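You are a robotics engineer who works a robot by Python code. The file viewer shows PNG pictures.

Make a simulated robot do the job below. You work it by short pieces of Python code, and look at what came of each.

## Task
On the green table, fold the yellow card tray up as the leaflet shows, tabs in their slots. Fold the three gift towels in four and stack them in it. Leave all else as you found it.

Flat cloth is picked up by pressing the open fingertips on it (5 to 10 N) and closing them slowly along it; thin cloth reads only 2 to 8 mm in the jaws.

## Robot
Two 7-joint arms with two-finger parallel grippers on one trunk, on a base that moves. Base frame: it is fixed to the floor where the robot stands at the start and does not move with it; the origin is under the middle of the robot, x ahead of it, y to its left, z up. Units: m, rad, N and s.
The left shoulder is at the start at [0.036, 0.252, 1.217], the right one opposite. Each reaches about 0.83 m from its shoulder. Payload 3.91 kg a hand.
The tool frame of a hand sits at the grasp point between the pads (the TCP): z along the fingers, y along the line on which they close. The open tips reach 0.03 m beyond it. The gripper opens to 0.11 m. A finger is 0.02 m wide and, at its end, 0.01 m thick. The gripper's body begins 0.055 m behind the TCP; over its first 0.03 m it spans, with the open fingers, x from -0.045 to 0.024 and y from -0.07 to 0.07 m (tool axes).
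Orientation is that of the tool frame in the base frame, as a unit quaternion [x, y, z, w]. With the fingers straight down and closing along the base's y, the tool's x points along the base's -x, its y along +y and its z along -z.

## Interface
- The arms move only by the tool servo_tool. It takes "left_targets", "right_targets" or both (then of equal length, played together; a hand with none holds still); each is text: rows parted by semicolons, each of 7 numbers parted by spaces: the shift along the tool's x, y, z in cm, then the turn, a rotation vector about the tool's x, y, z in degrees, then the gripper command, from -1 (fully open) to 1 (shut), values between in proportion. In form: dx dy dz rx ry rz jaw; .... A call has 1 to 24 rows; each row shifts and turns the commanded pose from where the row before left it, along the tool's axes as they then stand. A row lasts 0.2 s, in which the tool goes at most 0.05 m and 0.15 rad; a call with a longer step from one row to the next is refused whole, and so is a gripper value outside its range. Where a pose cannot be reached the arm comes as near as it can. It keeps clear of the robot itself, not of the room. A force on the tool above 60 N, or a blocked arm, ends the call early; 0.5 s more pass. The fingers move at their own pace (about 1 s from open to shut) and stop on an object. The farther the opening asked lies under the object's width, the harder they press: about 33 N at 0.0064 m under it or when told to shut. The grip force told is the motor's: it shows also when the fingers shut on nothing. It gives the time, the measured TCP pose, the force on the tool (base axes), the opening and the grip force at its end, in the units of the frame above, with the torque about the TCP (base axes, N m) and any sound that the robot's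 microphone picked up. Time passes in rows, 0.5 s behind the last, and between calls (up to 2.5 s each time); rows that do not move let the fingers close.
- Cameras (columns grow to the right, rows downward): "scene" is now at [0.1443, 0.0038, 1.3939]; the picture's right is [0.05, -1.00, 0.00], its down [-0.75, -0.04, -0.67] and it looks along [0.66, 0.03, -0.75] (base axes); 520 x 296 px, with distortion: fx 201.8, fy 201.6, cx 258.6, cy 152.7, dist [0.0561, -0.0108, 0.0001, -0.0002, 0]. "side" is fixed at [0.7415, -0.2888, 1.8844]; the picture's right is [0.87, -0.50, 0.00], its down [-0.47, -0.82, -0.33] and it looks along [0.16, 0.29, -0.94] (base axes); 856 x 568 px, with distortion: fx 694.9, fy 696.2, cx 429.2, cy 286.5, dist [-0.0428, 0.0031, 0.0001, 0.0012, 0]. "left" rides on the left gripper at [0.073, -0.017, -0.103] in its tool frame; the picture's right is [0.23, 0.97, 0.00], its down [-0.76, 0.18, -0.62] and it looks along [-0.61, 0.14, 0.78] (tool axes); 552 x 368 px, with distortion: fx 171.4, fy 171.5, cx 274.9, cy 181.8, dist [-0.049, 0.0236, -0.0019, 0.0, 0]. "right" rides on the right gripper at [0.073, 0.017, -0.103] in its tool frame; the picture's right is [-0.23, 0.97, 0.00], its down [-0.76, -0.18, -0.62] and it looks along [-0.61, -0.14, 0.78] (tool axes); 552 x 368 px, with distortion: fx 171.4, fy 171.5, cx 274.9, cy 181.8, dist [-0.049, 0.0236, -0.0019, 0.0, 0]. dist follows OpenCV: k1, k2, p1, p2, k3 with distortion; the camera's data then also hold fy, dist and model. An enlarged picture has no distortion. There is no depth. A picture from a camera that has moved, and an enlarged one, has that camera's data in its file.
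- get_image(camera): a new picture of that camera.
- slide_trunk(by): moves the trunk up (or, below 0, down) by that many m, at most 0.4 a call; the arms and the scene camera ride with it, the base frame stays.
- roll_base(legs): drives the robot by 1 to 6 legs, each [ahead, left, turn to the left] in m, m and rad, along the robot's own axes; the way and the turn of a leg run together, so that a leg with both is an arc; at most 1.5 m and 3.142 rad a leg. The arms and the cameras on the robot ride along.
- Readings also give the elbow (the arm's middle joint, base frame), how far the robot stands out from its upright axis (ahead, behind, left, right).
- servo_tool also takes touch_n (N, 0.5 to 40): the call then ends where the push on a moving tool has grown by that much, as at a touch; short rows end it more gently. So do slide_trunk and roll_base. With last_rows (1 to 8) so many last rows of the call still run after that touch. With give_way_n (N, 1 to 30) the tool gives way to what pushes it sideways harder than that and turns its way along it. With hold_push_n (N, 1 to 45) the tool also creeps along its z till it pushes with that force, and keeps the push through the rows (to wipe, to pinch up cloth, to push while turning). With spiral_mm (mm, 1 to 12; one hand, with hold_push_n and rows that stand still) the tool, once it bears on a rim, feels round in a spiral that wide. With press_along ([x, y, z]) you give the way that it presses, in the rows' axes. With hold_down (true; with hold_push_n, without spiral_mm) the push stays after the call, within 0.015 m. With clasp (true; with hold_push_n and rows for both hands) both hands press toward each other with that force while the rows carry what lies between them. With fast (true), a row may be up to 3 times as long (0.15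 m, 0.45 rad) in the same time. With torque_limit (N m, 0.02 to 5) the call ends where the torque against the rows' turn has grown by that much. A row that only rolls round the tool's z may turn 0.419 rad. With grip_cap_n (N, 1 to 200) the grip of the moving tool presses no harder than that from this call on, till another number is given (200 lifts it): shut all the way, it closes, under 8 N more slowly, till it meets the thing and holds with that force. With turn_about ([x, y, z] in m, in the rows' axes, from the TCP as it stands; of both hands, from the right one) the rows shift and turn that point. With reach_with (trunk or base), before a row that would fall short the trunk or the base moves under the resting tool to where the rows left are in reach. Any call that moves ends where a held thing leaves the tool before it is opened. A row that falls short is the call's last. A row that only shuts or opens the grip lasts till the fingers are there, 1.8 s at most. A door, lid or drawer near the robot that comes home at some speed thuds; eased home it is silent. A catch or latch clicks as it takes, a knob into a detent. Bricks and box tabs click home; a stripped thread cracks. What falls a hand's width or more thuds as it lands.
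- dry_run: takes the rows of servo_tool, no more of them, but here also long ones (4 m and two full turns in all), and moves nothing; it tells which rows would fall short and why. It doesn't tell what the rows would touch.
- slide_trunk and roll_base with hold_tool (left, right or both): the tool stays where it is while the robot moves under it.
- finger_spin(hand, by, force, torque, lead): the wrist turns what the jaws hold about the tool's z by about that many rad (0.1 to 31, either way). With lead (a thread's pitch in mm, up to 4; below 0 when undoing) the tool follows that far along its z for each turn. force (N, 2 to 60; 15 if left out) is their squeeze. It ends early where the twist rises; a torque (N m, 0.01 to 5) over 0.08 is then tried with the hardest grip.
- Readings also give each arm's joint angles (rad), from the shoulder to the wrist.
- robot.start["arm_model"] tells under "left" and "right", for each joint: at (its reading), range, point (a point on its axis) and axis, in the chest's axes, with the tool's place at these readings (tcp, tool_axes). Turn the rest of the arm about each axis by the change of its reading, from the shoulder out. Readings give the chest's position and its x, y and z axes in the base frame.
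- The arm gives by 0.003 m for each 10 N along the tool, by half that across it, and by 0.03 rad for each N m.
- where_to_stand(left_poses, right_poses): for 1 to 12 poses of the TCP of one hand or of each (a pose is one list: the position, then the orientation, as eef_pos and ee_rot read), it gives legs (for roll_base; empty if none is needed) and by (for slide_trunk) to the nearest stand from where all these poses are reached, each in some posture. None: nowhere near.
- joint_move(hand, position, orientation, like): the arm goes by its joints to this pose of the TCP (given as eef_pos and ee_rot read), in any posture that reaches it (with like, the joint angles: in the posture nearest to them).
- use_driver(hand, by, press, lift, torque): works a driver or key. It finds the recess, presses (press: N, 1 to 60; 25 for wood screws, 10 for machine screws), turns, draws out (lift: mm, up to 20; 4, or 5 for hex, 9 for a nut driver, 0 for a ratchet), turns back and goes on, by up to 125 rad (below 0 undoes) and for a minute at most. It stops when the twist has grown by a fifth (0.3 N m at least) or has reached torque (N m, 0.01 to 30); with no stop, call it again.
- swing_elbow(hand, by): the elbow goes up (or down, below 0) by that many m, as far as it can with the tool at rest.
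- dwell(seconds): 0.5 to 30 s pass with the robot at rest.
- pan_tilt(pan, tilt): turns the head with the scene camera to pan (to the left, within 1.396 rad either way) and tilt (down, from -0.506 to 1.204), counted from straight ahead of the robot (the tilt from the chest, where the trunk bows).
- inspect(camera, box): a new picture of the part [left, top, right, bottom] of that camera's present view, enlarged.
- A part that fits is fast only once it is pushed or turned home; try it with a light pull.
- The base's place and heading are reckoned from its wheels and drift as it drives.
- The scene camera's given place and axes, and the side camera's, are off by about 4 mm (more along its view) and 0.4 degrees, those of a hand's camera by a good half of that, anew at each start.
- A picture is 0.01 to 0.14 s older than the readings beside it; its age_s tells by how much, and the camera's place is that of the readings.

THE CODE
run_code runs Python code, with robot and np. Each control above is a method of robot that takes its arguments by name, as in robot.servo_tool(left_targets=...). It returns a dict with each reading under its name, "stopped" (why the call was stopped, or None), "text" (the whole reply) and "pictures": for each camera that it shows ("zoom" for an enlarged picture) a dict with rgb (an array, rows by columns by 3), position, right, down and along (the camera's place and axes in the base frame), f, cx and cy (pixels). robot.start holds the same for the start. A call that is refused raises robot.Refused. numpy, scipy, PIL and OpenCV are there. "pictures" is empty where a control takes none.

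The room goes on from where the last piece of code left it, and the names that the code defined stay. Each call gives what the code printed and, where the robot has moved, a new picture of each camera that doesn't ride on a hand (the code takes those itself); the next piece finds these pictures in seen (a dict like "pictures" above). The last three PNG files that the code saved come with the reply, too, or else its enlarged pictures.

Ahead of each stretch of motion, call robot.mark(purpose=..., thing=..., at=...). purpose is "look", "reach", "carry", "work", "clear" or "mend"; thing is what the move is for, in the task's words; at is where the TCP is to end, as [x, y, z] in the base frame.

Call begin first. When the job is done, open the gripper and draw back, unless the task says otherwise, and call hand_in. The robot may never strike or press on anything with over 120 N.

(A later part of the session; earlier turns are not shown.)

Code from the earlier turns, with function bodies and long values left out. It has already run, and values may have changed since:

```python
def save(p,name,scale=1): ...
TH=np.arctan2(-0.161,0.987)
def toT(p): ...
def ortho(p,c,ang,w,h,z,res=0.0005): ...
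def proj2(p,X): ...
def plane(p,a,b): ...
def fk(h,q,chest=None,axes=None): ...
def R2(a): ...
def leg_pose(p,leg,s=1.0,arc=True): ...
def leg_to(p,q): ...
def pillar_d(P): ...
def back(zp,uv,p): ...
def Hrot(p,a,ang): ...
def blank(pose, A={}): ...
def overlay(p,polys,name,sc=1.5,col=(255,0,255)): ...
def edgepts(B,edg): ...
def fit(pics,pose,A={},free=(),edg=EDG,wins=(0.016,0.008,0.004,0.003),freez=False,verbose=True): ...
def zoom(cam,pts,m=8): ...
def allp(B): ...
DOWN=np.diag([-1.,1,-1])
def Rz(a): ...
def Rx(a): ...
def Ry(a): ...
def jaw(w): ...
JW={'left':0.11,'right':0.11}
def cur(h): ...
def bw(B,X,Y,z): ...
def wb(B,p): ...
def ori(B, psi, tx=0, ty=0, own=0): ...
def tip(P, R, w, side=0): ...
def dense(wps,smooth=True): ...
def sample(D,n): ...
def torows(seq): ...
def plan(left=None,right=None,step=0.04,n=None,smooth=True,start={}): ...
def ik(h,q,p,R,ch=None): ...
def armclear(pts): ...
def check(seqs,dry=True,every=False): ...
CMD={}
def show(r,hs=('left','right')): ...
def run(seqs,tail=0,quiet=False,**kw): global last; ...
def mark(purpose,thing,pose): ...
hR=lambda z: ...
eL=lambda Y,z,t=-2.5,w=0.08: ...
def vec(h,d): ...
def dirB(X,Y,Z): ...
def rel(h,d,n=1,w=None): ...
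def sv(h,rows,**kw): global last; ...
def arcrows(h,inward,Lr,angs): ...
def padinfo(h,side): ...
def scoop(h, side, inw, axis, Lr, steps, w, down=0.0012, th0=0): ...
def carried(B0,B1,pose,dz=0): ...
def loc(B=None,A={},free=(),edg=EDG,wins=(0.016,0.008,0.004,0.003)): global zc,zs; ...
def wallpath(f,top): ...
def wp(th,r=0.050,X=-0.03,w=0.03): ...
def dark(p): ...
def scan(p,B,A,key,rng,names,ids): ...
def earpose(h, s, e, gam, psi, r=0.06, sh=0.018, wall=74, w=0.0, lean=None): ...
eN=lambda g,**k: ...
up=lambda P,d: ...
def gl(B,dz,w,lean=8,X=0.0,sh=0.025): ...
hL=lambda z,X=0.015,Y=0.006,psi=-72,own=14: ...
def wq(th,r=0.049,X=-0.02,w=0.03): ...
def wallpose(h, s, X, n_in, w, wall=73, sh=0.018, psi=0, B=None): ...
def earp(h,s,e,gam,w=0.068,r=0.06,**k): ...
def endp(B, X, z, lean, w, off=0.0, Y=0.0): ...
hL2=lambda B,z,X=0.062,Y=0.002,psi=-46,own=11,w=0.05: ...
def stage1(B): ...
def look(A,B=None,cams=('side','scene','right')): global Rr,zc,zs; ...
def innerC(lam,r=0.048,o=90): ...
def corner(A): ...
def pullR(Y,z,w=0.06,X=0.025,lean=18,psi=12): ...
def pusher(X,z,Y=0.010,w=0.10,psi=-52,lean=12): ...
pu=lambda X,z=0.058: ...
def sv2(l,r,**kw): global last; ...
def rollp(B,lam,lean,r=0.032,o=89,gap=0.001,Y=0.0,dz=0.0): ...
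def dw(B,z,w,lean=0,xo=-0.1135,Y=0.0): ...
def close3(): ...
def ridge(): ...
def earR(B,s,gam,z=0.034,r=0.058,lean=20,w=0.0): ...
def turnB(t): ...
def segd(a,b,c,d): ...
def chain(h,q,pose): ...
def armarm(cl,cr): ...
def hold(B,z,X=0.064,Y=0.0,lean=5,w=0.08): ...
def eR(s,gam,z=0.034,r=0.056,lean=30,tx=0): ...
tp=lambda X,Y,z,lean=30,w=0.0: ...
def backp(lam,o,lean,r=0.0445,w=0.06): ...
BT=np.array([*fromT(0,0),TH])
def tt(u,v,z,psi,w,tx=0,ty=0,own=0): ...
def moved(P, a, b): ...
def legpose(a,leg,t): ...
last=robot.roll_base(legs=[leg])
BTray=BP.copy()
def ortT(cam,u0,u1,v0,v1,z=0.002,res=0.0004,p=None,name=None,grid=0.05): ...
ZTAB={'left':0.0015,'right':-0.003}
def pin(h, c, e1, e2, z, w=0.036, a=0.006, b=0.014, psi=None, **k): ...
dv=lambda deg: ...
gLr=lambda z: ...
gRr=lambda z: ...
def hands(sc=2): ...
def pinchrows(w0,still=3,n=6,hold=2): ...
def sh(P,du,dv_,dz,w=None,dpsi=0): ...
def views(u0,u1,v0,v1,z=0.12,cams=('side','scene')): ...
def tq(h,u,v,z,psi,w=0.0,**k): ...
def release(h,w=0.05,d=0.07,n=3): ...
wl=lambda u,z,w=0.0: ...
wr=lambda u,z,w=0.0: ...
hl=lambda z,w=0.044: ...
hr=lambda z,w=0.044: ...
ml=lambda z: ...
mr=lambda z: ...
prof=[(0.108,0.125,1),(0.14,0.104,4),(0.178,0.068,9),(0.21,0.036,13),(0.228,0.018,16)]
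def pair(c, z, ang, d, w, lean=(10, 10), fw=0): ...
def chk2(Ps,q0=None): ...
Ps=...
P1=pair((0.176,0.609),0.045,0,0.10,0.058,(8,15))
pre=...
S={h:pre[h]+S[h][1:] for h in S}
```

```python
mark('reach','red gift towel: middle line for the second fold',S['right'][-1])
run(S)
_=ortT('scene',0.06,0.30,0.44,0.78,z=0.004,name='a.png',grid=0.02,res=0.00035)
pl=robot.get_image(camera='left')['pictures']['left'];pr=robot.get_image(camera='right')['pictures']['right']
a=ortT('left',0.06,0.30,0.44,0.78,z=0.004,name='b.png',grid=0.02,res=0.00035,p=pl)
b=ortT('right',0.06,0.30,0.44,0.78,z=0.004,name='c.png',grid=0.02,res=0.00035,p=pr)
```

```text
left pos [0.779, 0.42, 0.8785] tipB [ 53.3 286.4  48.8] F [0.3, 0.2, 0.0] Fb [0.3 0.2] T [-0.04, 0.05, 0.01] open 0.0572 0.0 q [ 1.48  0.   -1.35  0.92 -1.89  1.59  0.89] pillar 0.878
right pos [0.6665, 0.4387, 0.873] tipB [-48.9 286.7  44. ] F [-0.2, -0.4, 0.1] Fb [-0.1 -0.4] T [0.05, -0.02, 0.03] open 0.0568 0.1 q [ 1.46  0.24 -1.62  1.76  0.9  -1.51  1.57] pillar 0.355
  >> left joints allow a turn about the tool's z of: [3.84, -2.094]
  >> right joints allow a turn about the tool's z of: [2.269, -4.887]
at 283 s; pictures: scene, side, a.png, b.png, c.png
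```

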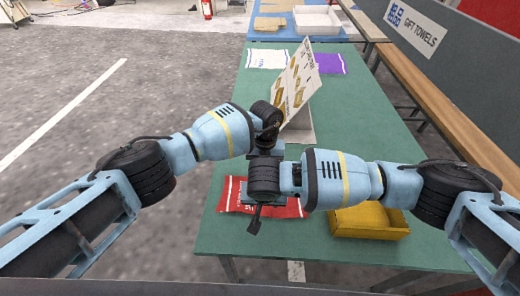

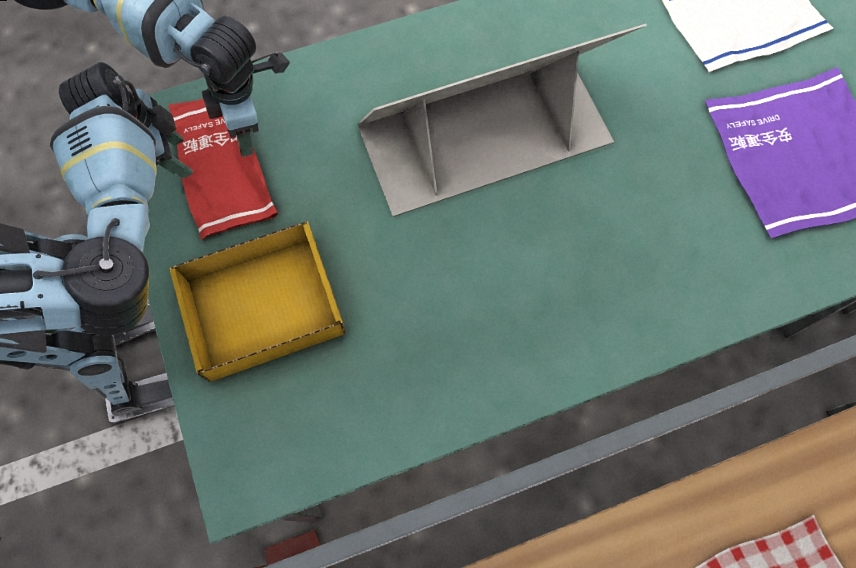

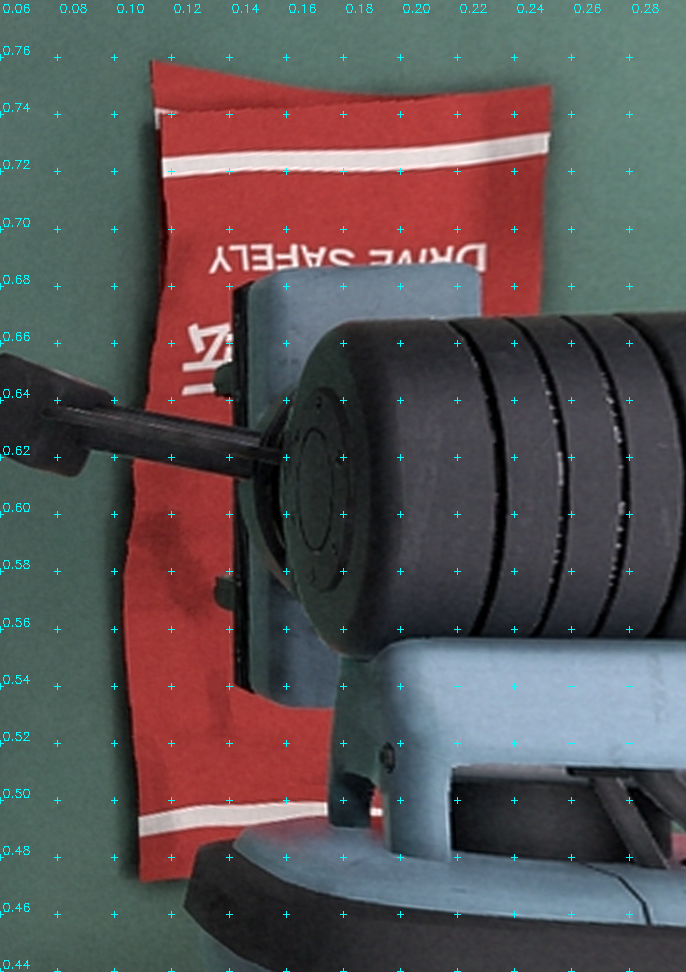

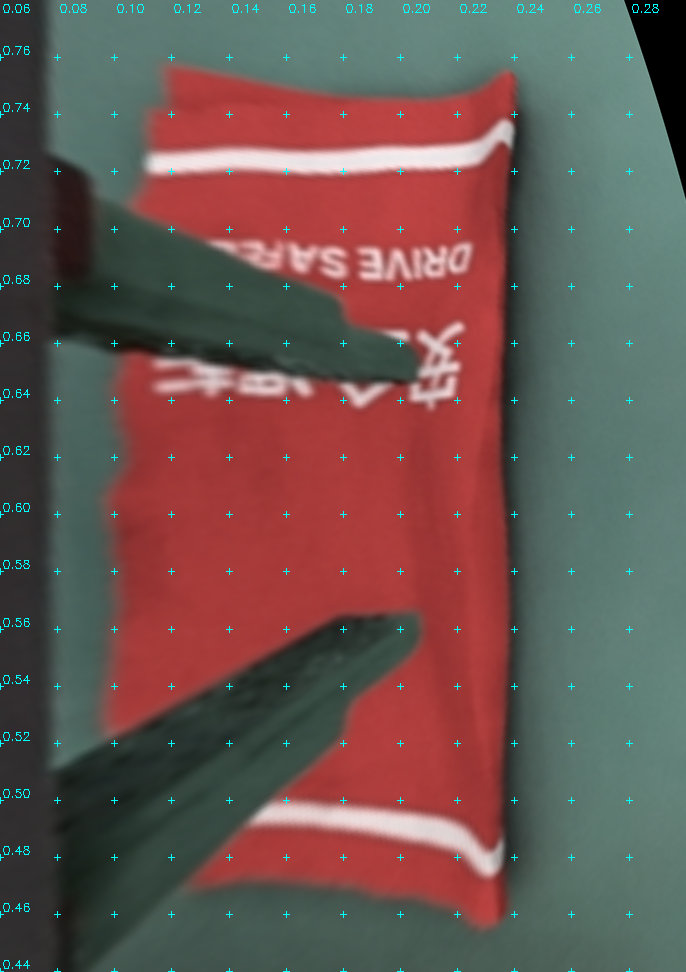

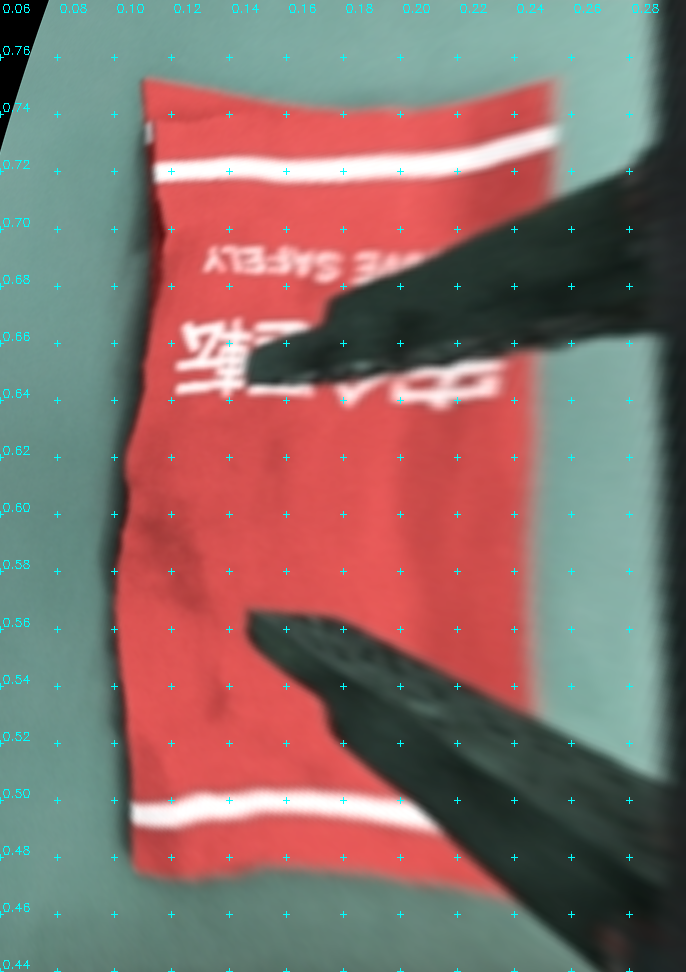

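```python
a=ortT('side',0.08,0.27,0.45,0.60,z=0.0,res=0.00018,grid=0.02,name='a.png')
save(zoom('right',[bw(BT,u,v,z) for u in(0.09,0.15) for v in(0.46,0.62) for z in(0,0.01)],4),'b.png',2)
save(zoom('scene',[bw(BT,u,v,z) for u in(0.09,0.15) for v in(0.46,0.62) for z in(0,0.01)],4),'c.png',2)
```

```text
at 283 s; pictures: a.png, b.png, c.png
```

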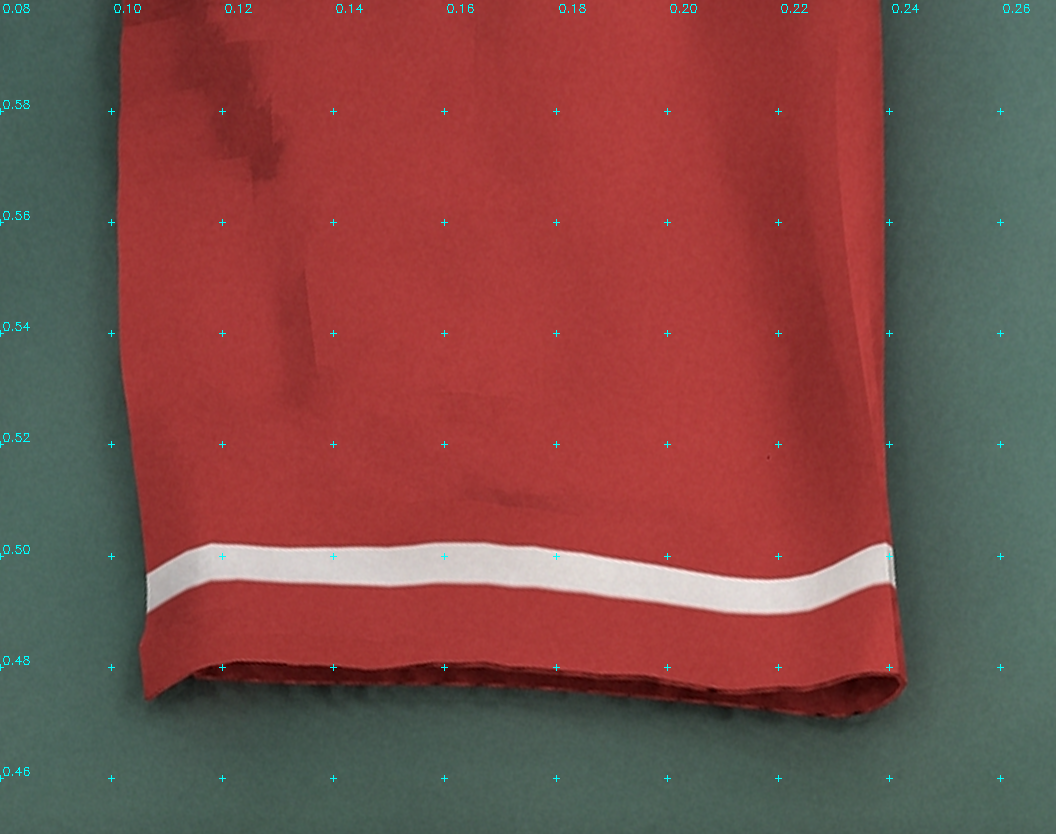

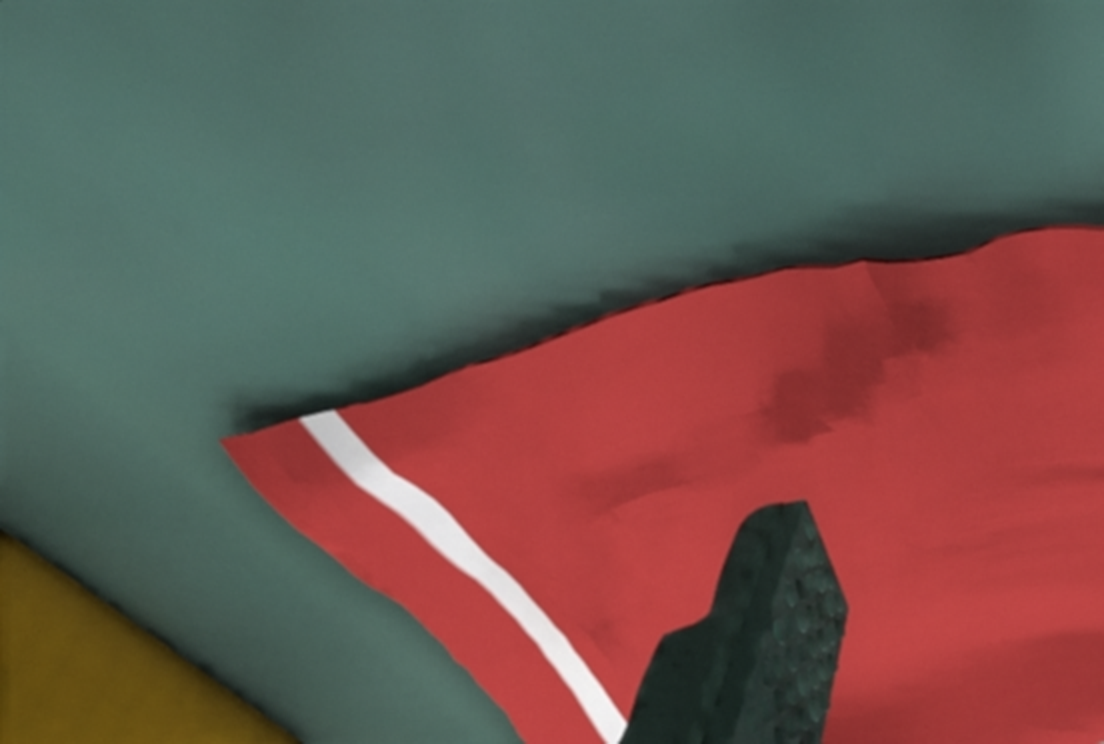

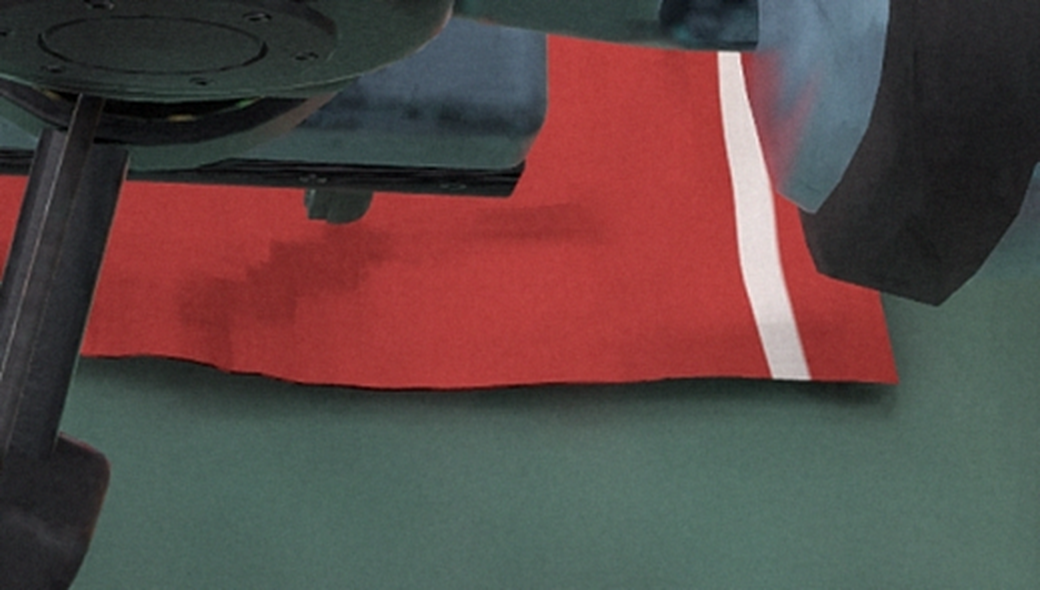

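```python
P2=pair((0.177,0.609),0.010,0,0.095,0.058,(8,14))
S=plan(left=[P2['left']],right=[P2['right']],n=2,start=dict(CMD));check(S)
mark('reach','red gift towel: pinch the middle line',pair((0.177,0.609),0.002,0,0.095,0.058,(8,14))['right'])
run(S,quiet=True)
rows=pinchrows(0.058,4,8,3)
r=sv2(rows,rows,hold_push_n=7);JW['left']=JW['right']=0.0
for h,n in(('left','b.png'),('right','c.png')): save(robot.inspect(camera=h,box=[130,40,430,240])['pictures']['zoom'],n,2)
a=ortT('side',0.07,0.29,0.44,0.78,z=0.004,res=0.00035,grid=0.02,name='a.png')
```

```text
left rows 2 ikerr 0.0000 pillar 0.705 q [ 1.44 -0.03 -1.38  0.82 -1.92  1.52  0.83] elbow [0.03 0.82] 1.09 ext 0.611
right rows 2 ikerr 0.0000 pillar 0.355 q [ 1.42  0.23 -1.65  1.68  0.87 -1.44  1.54] elbow [0.03 0.31] 1.07 ext 0.472
every row is in reach
left pos [0.7752, 0.4194, 0.8346] tipB [ 49.5 285.    4.9] F [-0.1, -0.5, 8.1] Fb [-0.  -0.5] T [-0.05, 0.21, 0.03] open 0.003 32.8 q [ 1.43 -0.03 -1.38  0.82 -1.91  1.51  0.83] pillar 0.866
right pos [0.6737, 0.4376, 0.8304] tipB [-42.  286.9   1.3] F [0.4, 1.0, 5.5] Fb [0.2 1.1] T [0.01, -0.02, 0.01] open 0.0029 8.0 q [ 1.42  0.22 -1.66  1.66  0.86 -1.42  1.52] pillar 0.360
  >> left_mean force: [-0.42, -0.12, 6.6]
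  >> right_mean force: [-0.1, -0.15, 6.54]
  >> left joints allow a turn about the tool's z of: [3.84, -2.269]
  >> right joints allow a turn about the tool's z of: [2.269, -4.887]
at 292 s; pictures: scene, side, b.png, c.png, a.png
```

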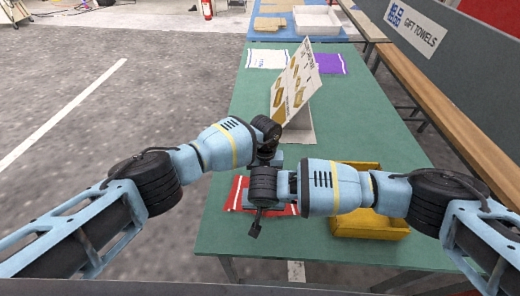

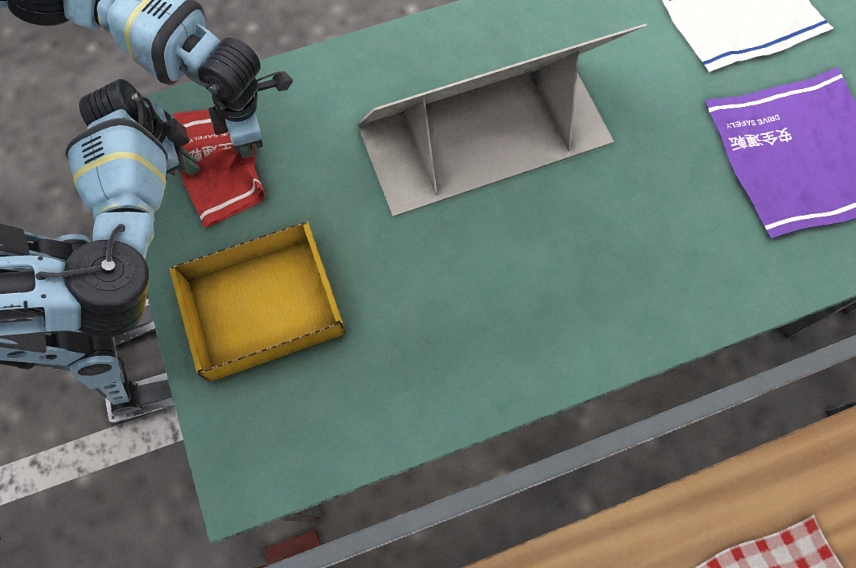

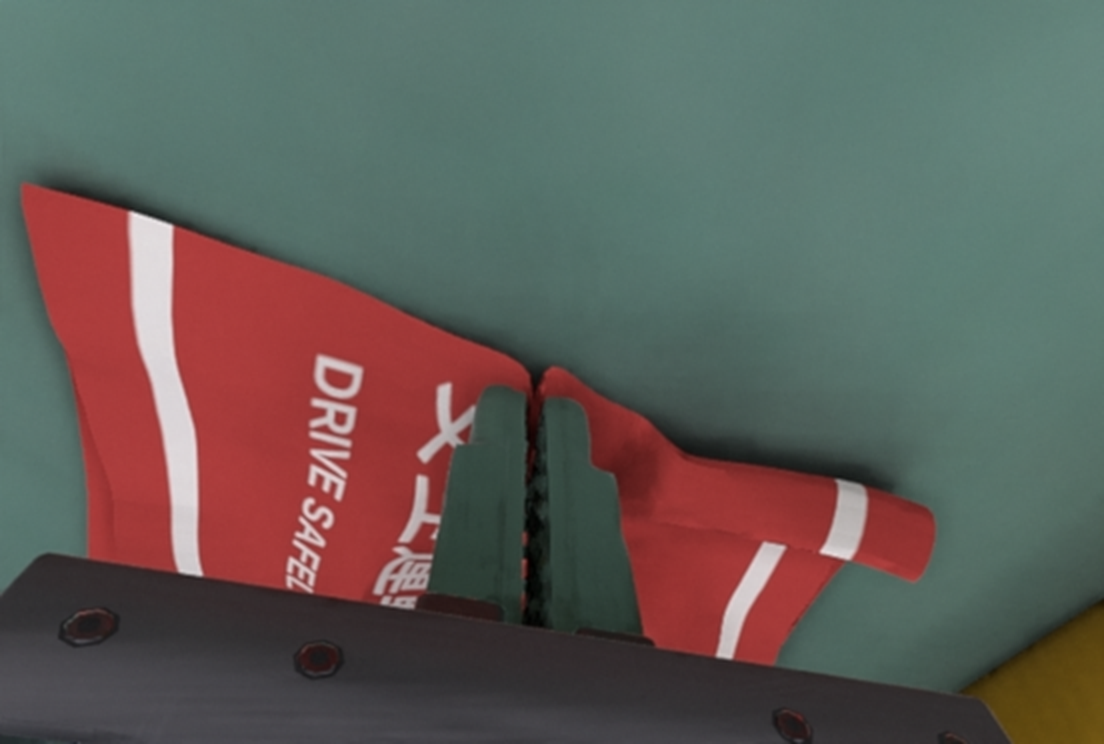

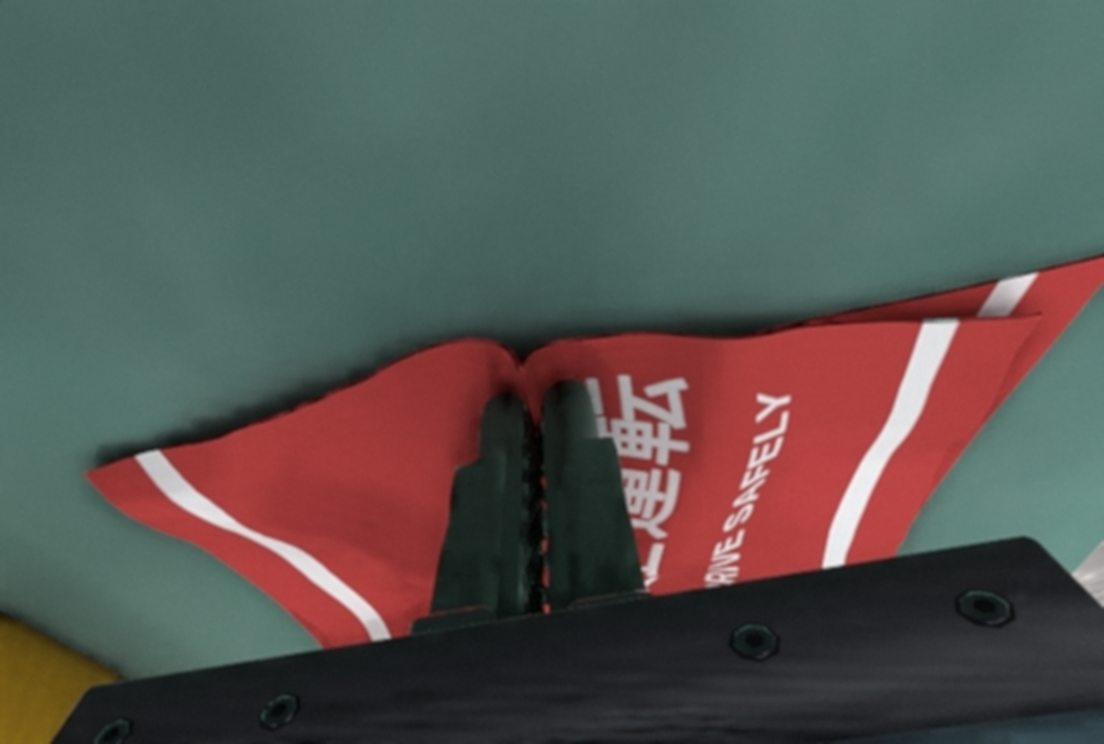

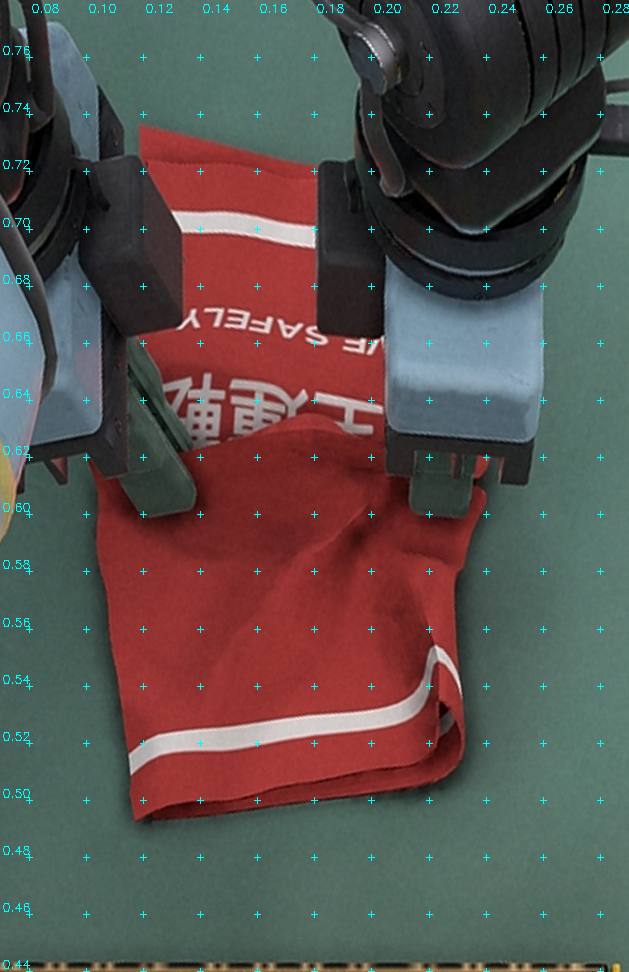

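```python
L0,R0=cur('left'),cur('right')
path=[0.02,0.08,0.14]
S=plan(left=[sh(L0,0.002,0,b) for b in path],right=[sh(R0,-0.001,0,b) for b in path],start={'left':sh(L0,0,0,-0.002),'right':sh(R0,0,0,-0.002)},step=0.018);check(S,dry=False)
mark('work','red gift towel: second fold, lift by the middle line',S['right'][-1])
run(S)
views(0.09,0.26,0.55,0.67,z=0.16,cams=('side','left','right'))
```

```text
left rows 8 ikerr 0.0000 pillar 0.706 q [ 1.61  0.04 -1.28  1.05 -1.81  1.75  0.97] elbow [0.05 0.84] 1.14 ext 0.584
right rows 8 ikerr 0.0000 pillar 0.354 q [ 1.61  0.24 -1.49  1.84  1.09 -1.65  1.56] elbow [0.05 0.3 ] 1.14 ext 0.435
left pos [0.7776, 0.4196, 0.9735] tipB [ 51.9 285.8 143.8] F [-0.1, 0.2, -0.2] Fb [-0.1  0.2] T [-0.04, 0.03, 0.02] open 0.003 32.7 q [ 1.61  0.04 -1.3   1.05 -1.8   1.74  0.97] pillar 0.893
right pos [0.6732, 0.4364, 0.9689] tipB [-42.4 285.7 139.8] F [0.1, -0.2, -0.2] Fb [ 0.1 -0.2] T [0.0, -0.03, 0.02] open 0.0028 8.0 q [ 1.6   0.25 -1.48  1.84  1.08 -1.66  1.55] pillar 0.353
  >> left joints allow a turn about the tool's z of: [3.84, -2.094]
  >> right joints allow a turn about the tool's z of: [1.745, -4.712]
at 295 s; pictures: scene, side, a.png, b.png, c.png
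```

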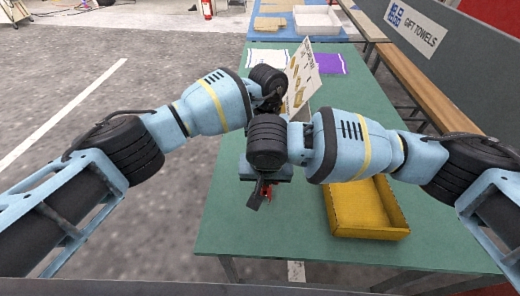

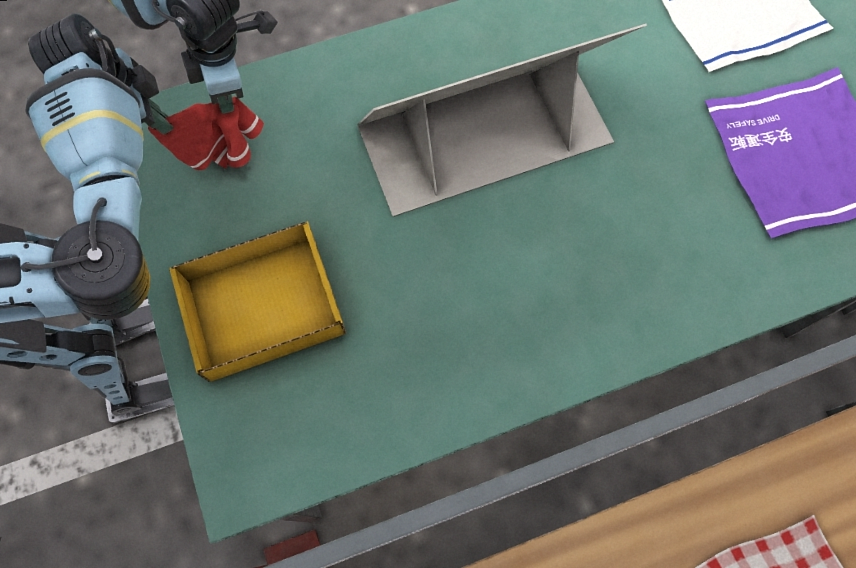

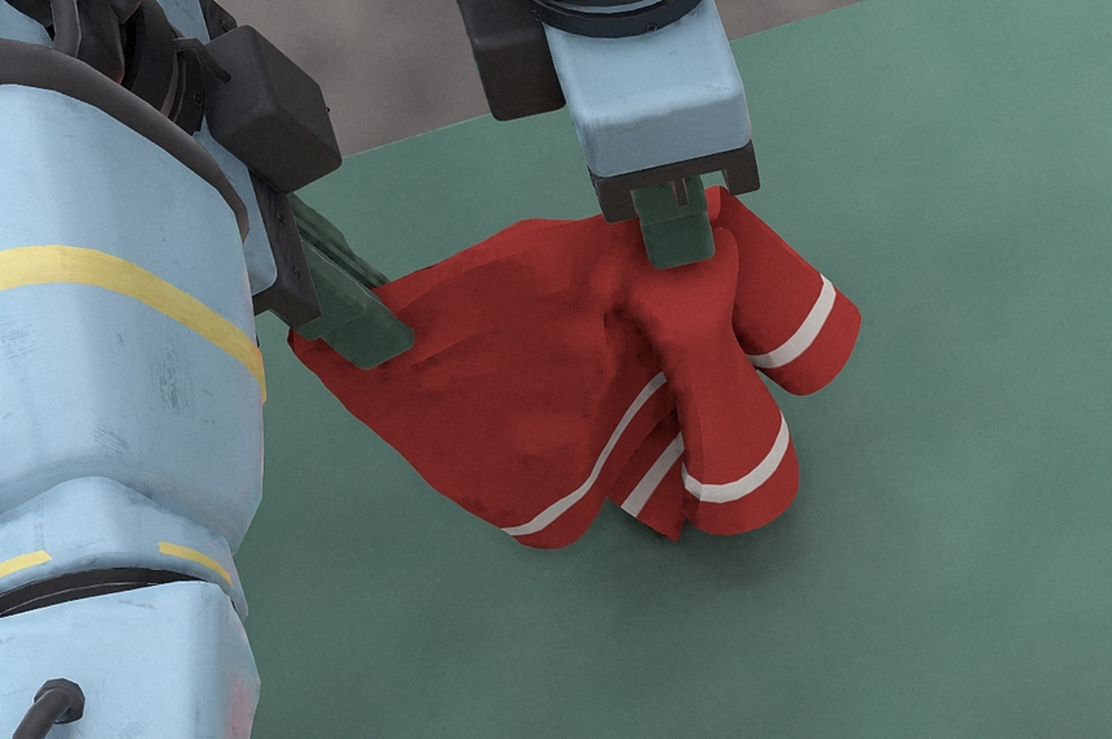

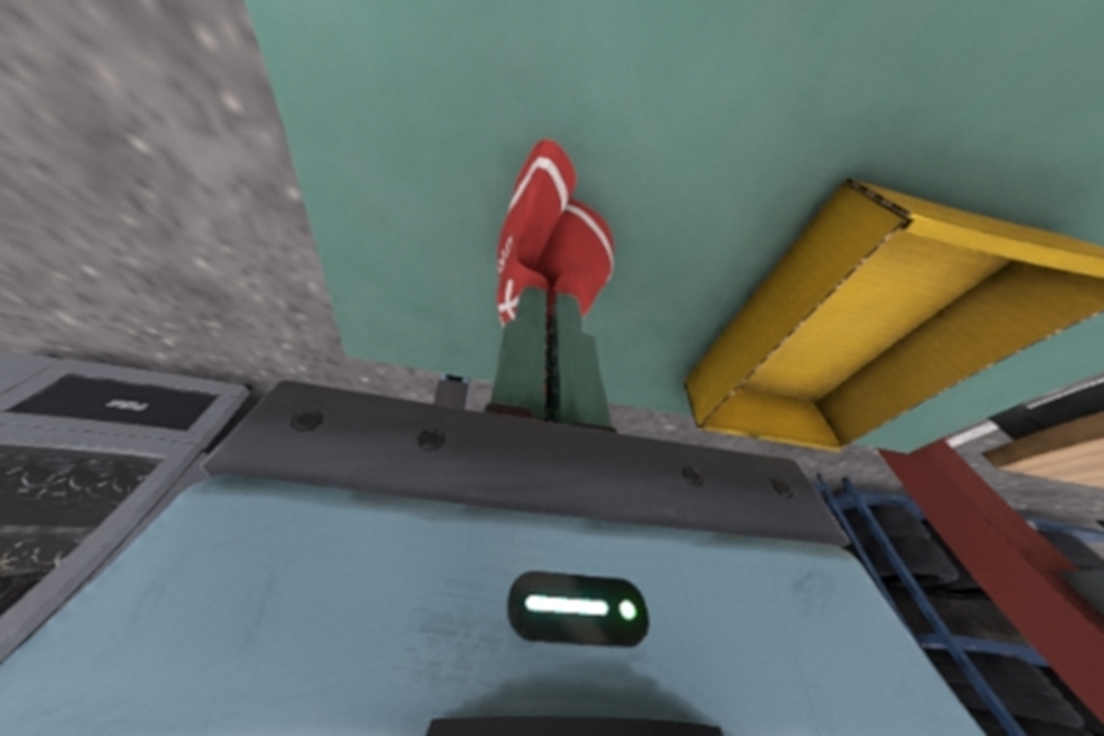

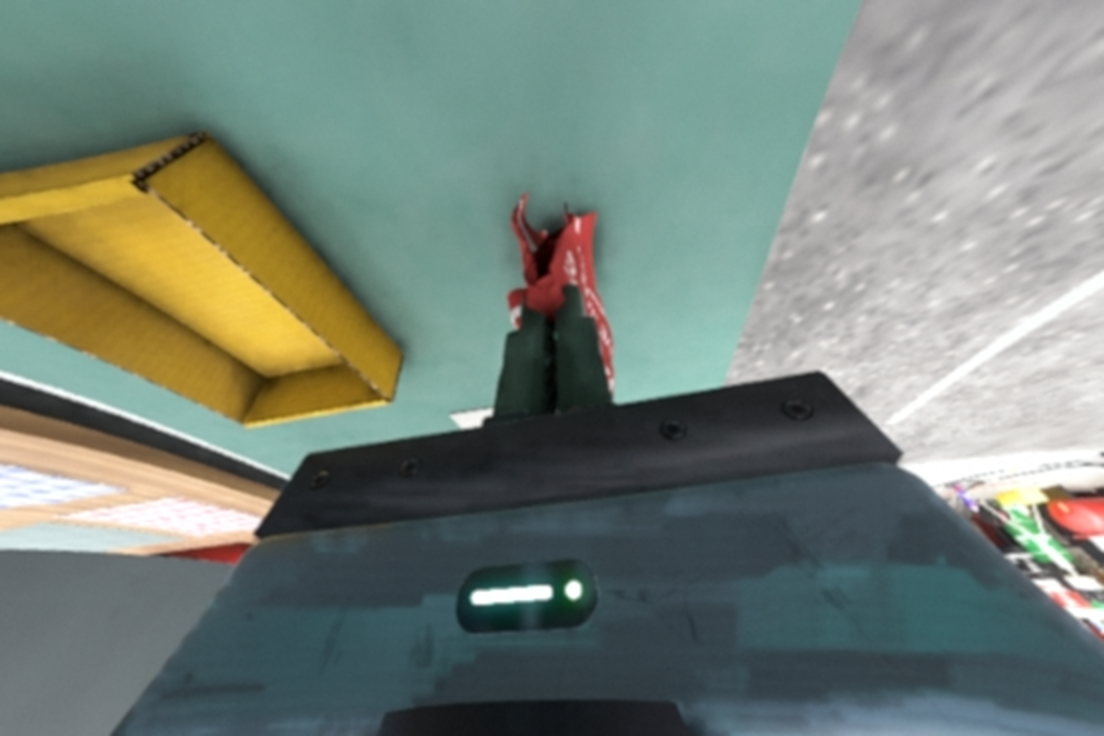

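```python
Lw=[tq('left',0.228,0.612,0.16,180,0.045,own=8),tq('left',0.225,0.665,0.19,165,0.05,own=2),tq('left',0.19,0.74,0.22,130,0.06,own=-25),tq('left',0.145,0.76,0.23,100,0.07,own=-55)]
Rw=[tq('right',0.13,0.606,0.165,0,own=13),tq('right',0.135,0.59,0.22,-18,own=0),tq('right',0.15,0.57,0.275,-50,own=-32),tq('right',0.17,0.555,0.305,-80,own=-65)]
pre={'left':[CMD['left']]+[(CMD['left'][0],CMD['left'][1],w) for w in(0.025,0.04)],'right':[CMD['right']]*3}
S=plan(left=Lw,right=Rw,start={h:pre[h][-1] for h in pre},step=0.036)
S={h:pre[h]+S[h][1:] for h in S};check(S)
_=chk2([{h:S[h][i] for h in S} for i in range(2,len(S['left']),2)])
```

```text
left rows 21 ikerr 0.0000 pillar 0.706 q [ 1.17  1.06 -0.9   2.   -1.25  0.96 -0.74] elbow [-0.12  1.14] 1.11 ext 0.397
right rows 21 ikerr 0.0000 pillar 0.236 q [ 1.24  0.58 -0.71  1.67  1.95 -1.33  2.26] elbow [-0.02  0.19] 1.07 ext 0.473
every row is in reach
err 0.0000 0.0000 ext 0.583 0.434 armarm 0.133 pillar 0.355 [ 1.61  0.05 -1.29  1.06 -1.8   1.74  0.97] [ 1.6   0.24 -1.48  1.85  1.08 -1.66  1.55]
err 0.0000 0.0000 ext 0.563 0.444 armarm 0.125 pillar 0.352 [ 1.66  0.14 -1.28  1.2  -1.79  1.79  0.88] [ 1.65  0.25 -1.37  1.8   1.26 -1.76  1.61]
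err 0.0001 0.0000 ext 0.528 0.466 armarm 0.123 pillar 0.354 [ 1.66  0.28 -1.27  1.4  -1.8   1.77  0.76] [ 1.67  0.24 -1.29  1.71  1.39 -1.83  1.71]
err 0.0001 0.0000 ext 0.490 0.481 armarm 0.142 pillar 0.344 [ 1.64  0.43 -1.24  1.6  -1.82  1.7   0.65] [ 1.65  0.27 -1.2   1.64  1.51 -1.84  1.78]
err 0.0001 0.0000 ext 0.453 0.495 armarm 0.177 pillar 0.334 [ 1.61  0.56 -1.21  1.77 -1.83  1.61  0.52] [ 1.63  0.3  -1.12  1.57  1.61 -1.83  1.86]
err 0.0001 0.0000 ext 0.421 0.505 armarm 0.218 pillar 0.322 [ 1.57  0.69 -1.17  1.9  -1.84  1.5   0.37] [ 1.6   0.33 -1.05  1.52  1.71 -1.82  1.95]
err 0.0001 0.0000 ext 0.398 0.510 armarm 0.259 pillar 0.308 [ 1.5   0.8  -1.12  1.99 -1.81  1.37  0.2 ] [ 1.56  0.37 -0.98  1.5   1.79 -1.77  2.04]
err 0.0001 0.0000 ext 0.388 0.503 armarm 0.302 pillar 0.284 [ 1.41  0.91 -1.06  2.03 -1.71  1.21 -0.02] [ 1.49  0.43 -0.9   1.53  1.84 -1.67  2.11]
err 0.0000 0.0000 ext 0.387 0.493 armarm 0.340 pillar 0.263 [ 1.32  1.   -1.    2.04 -1.56  1.07 -0.28] [ 1.4   0.49 -0.82  1.58  1.89 -1.55  2.17]
err 0.0000 0.0000 ext 0.392 0.481 armarm 0.371 pillar 0.245 [ 1.23  1.05 -0.94  2.02 -1.35  0.98 -0.58] [ 1.3   0.55 -0.74  1.64  1.93 -1.41  2.24]
at 295 s; pictures: scene, side
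```

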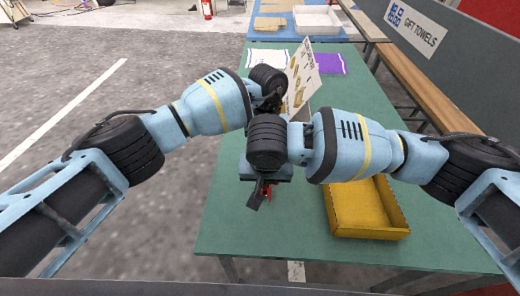

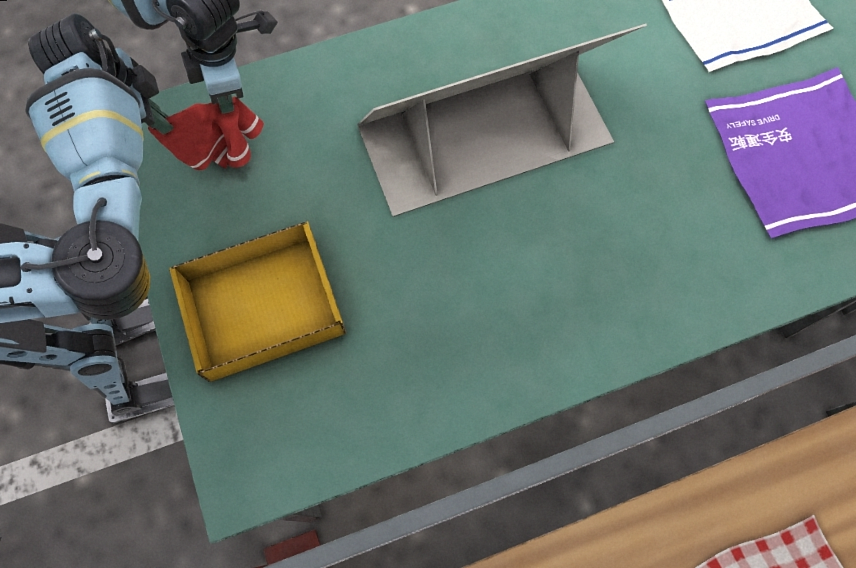

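```python
Rw=[tq('right',0.128,0.604,0.17,0,own=15),tq('right',0.128,0.588,0.225,-20,own=8),tq('right',0.15,0.57,0.278,-52,own=-28),tq('right',0.17,0.555,0.305,-80,own=-65)]
S=plan(left=Lw,right=Rw,start={h:pre[h][-1] for h in pre},step=0.036)
S={h:pre[h]+S[h][1:] for h in S};check(S)
mark('mend','red gift towel: let it fall open',S['right'][-1])
run(S)
views(0.08,0.26,0.48,0.68,z=0.32,cams=('side','scene','left'))
```

```text
left rows 22 ikerr 0.0000 pillar 0.706 q [ 1.17  1.06 -0.9   2.   -1.25  0.96 -0.74] elbow [-0.12  1.14] 1.11 ext 0.397
right rows 22 ikerr 0.0000 pillar 0.242 q [ 1.22  0.55 -0.67  1.67  1.92 -1.36  2.27] elbow [-0.02  0.19] 1.06 ext 0.473
every row is in reach
left pos [0.72, 0.6072, 1.0484] tipB [-26.7 437.6 231.2] F [0.5, 0.0, -0.3] Fb [0.5 0.1] T [-0.06, 0.04, -0.07] open 0.0688 0.1 q [ 1.16  1.06 -0.89  2.   -1.25  0.97 -0.74] pillar 1.184
right pos [0.7119, 0.3467, 1.1131] tipB [ -1.7 230.1 300.4] F [0.1, -0.4, 0.0] Fb [ 0.2 -0.4] T [-0.07, 0.01, 0.05] open 0.0028 8.0 q [ 1.35  0.66 -0.88  1.67  2.07 -1.22  2.21] pillar 0.216
  >> left joints allow a turn about the tool's z of: [2.269, -3.84]
  >> right joints allow a turn about the tool's z of: [0.873, -5.236]
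at 301 s; pictures: scene, side, a.png, b.png, c.png
```

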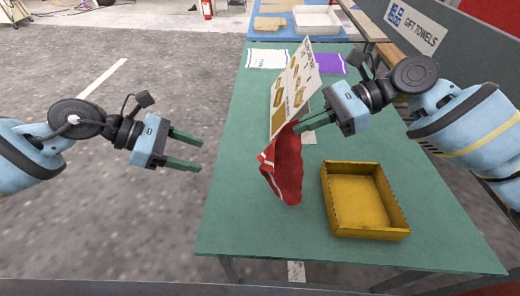

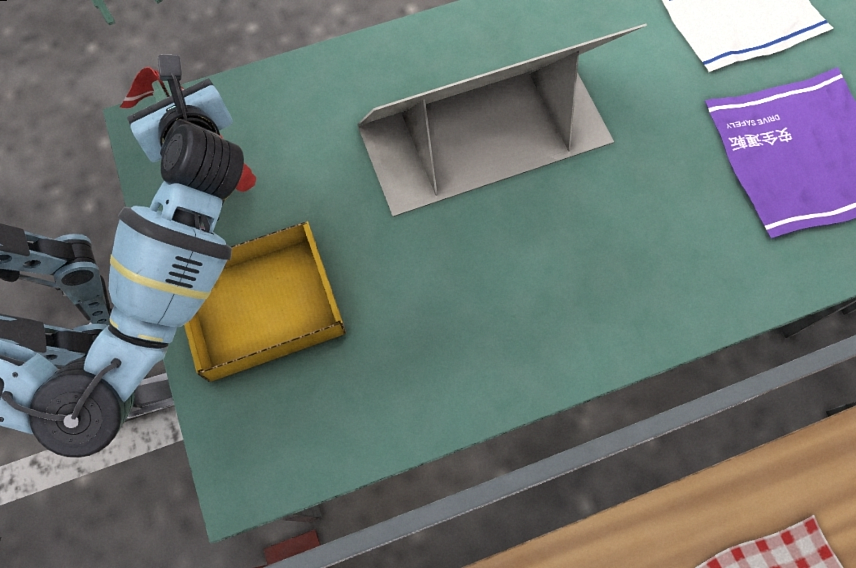

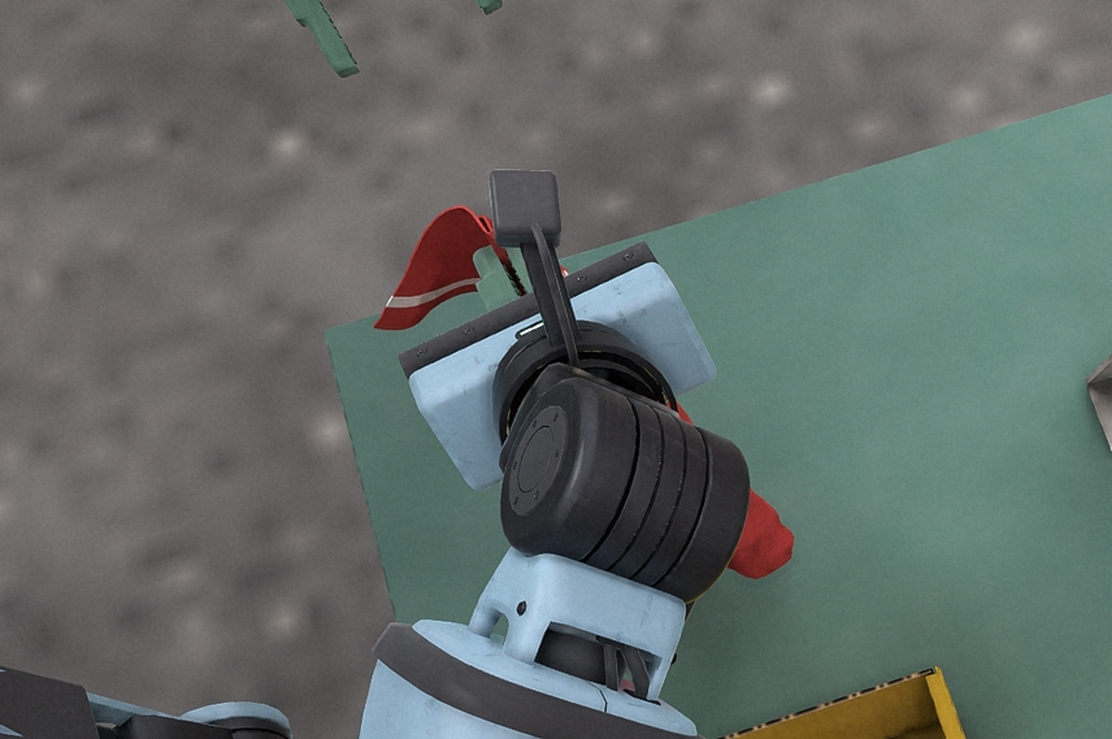

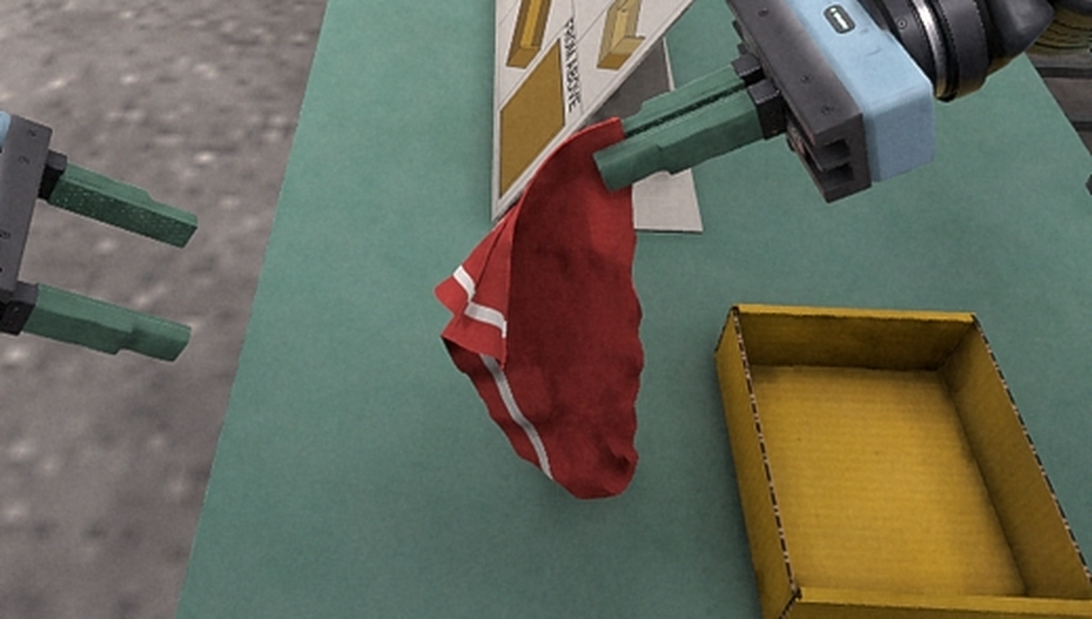

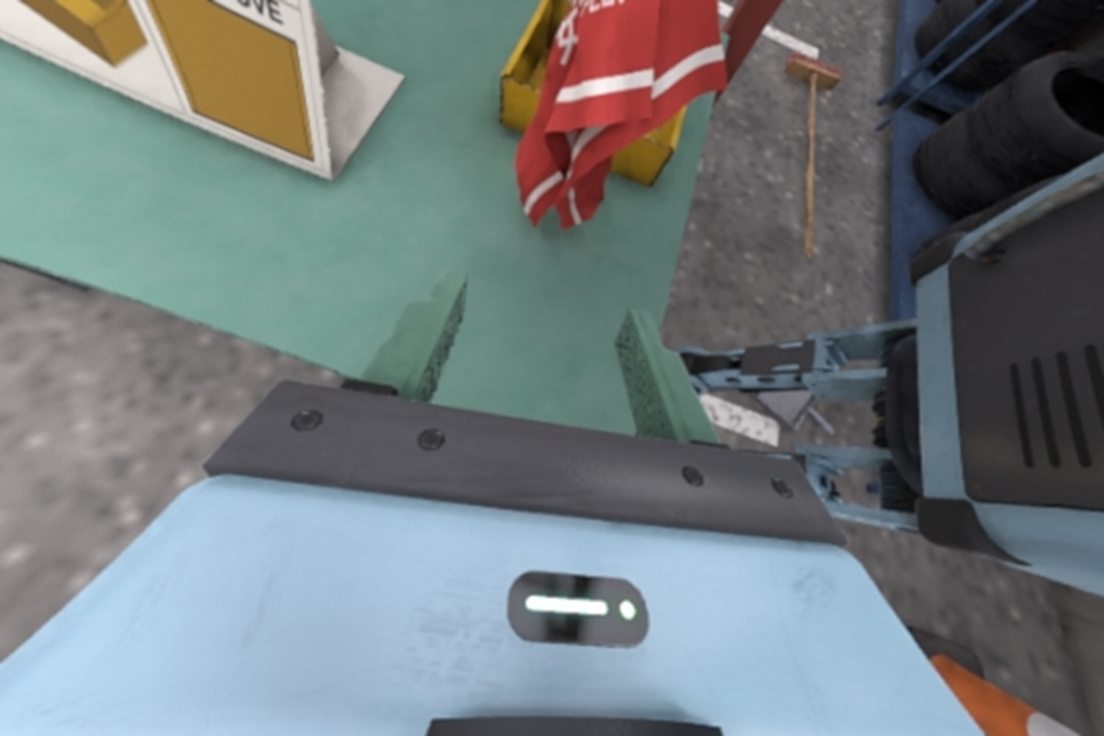

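```python
pts=[bw(BT,u,v,z) for u in(0.07,0.2) for v in(0.54,0.66) for z in(0.15,0.31)]
zs_=zoom('scene',pts,3);save(zs_,'a.png',2)
zl_=robot.inspect(camera='left',box=[230,0,410,120])['pictures']['zoom'];save(zl_,'b.png',2)
zr_=robot.get_image(camera='right')['pictures']['right'];save(zr_,'c.png',2)
zd_=zoom('side',pts,3)
print(zs_['rgb'].shape,zl_['rgb'].shape)
```

```text
(295, 520, 3) (372, 552, 3)
at 302 s; pictures: a.png, b.png, c.png
```

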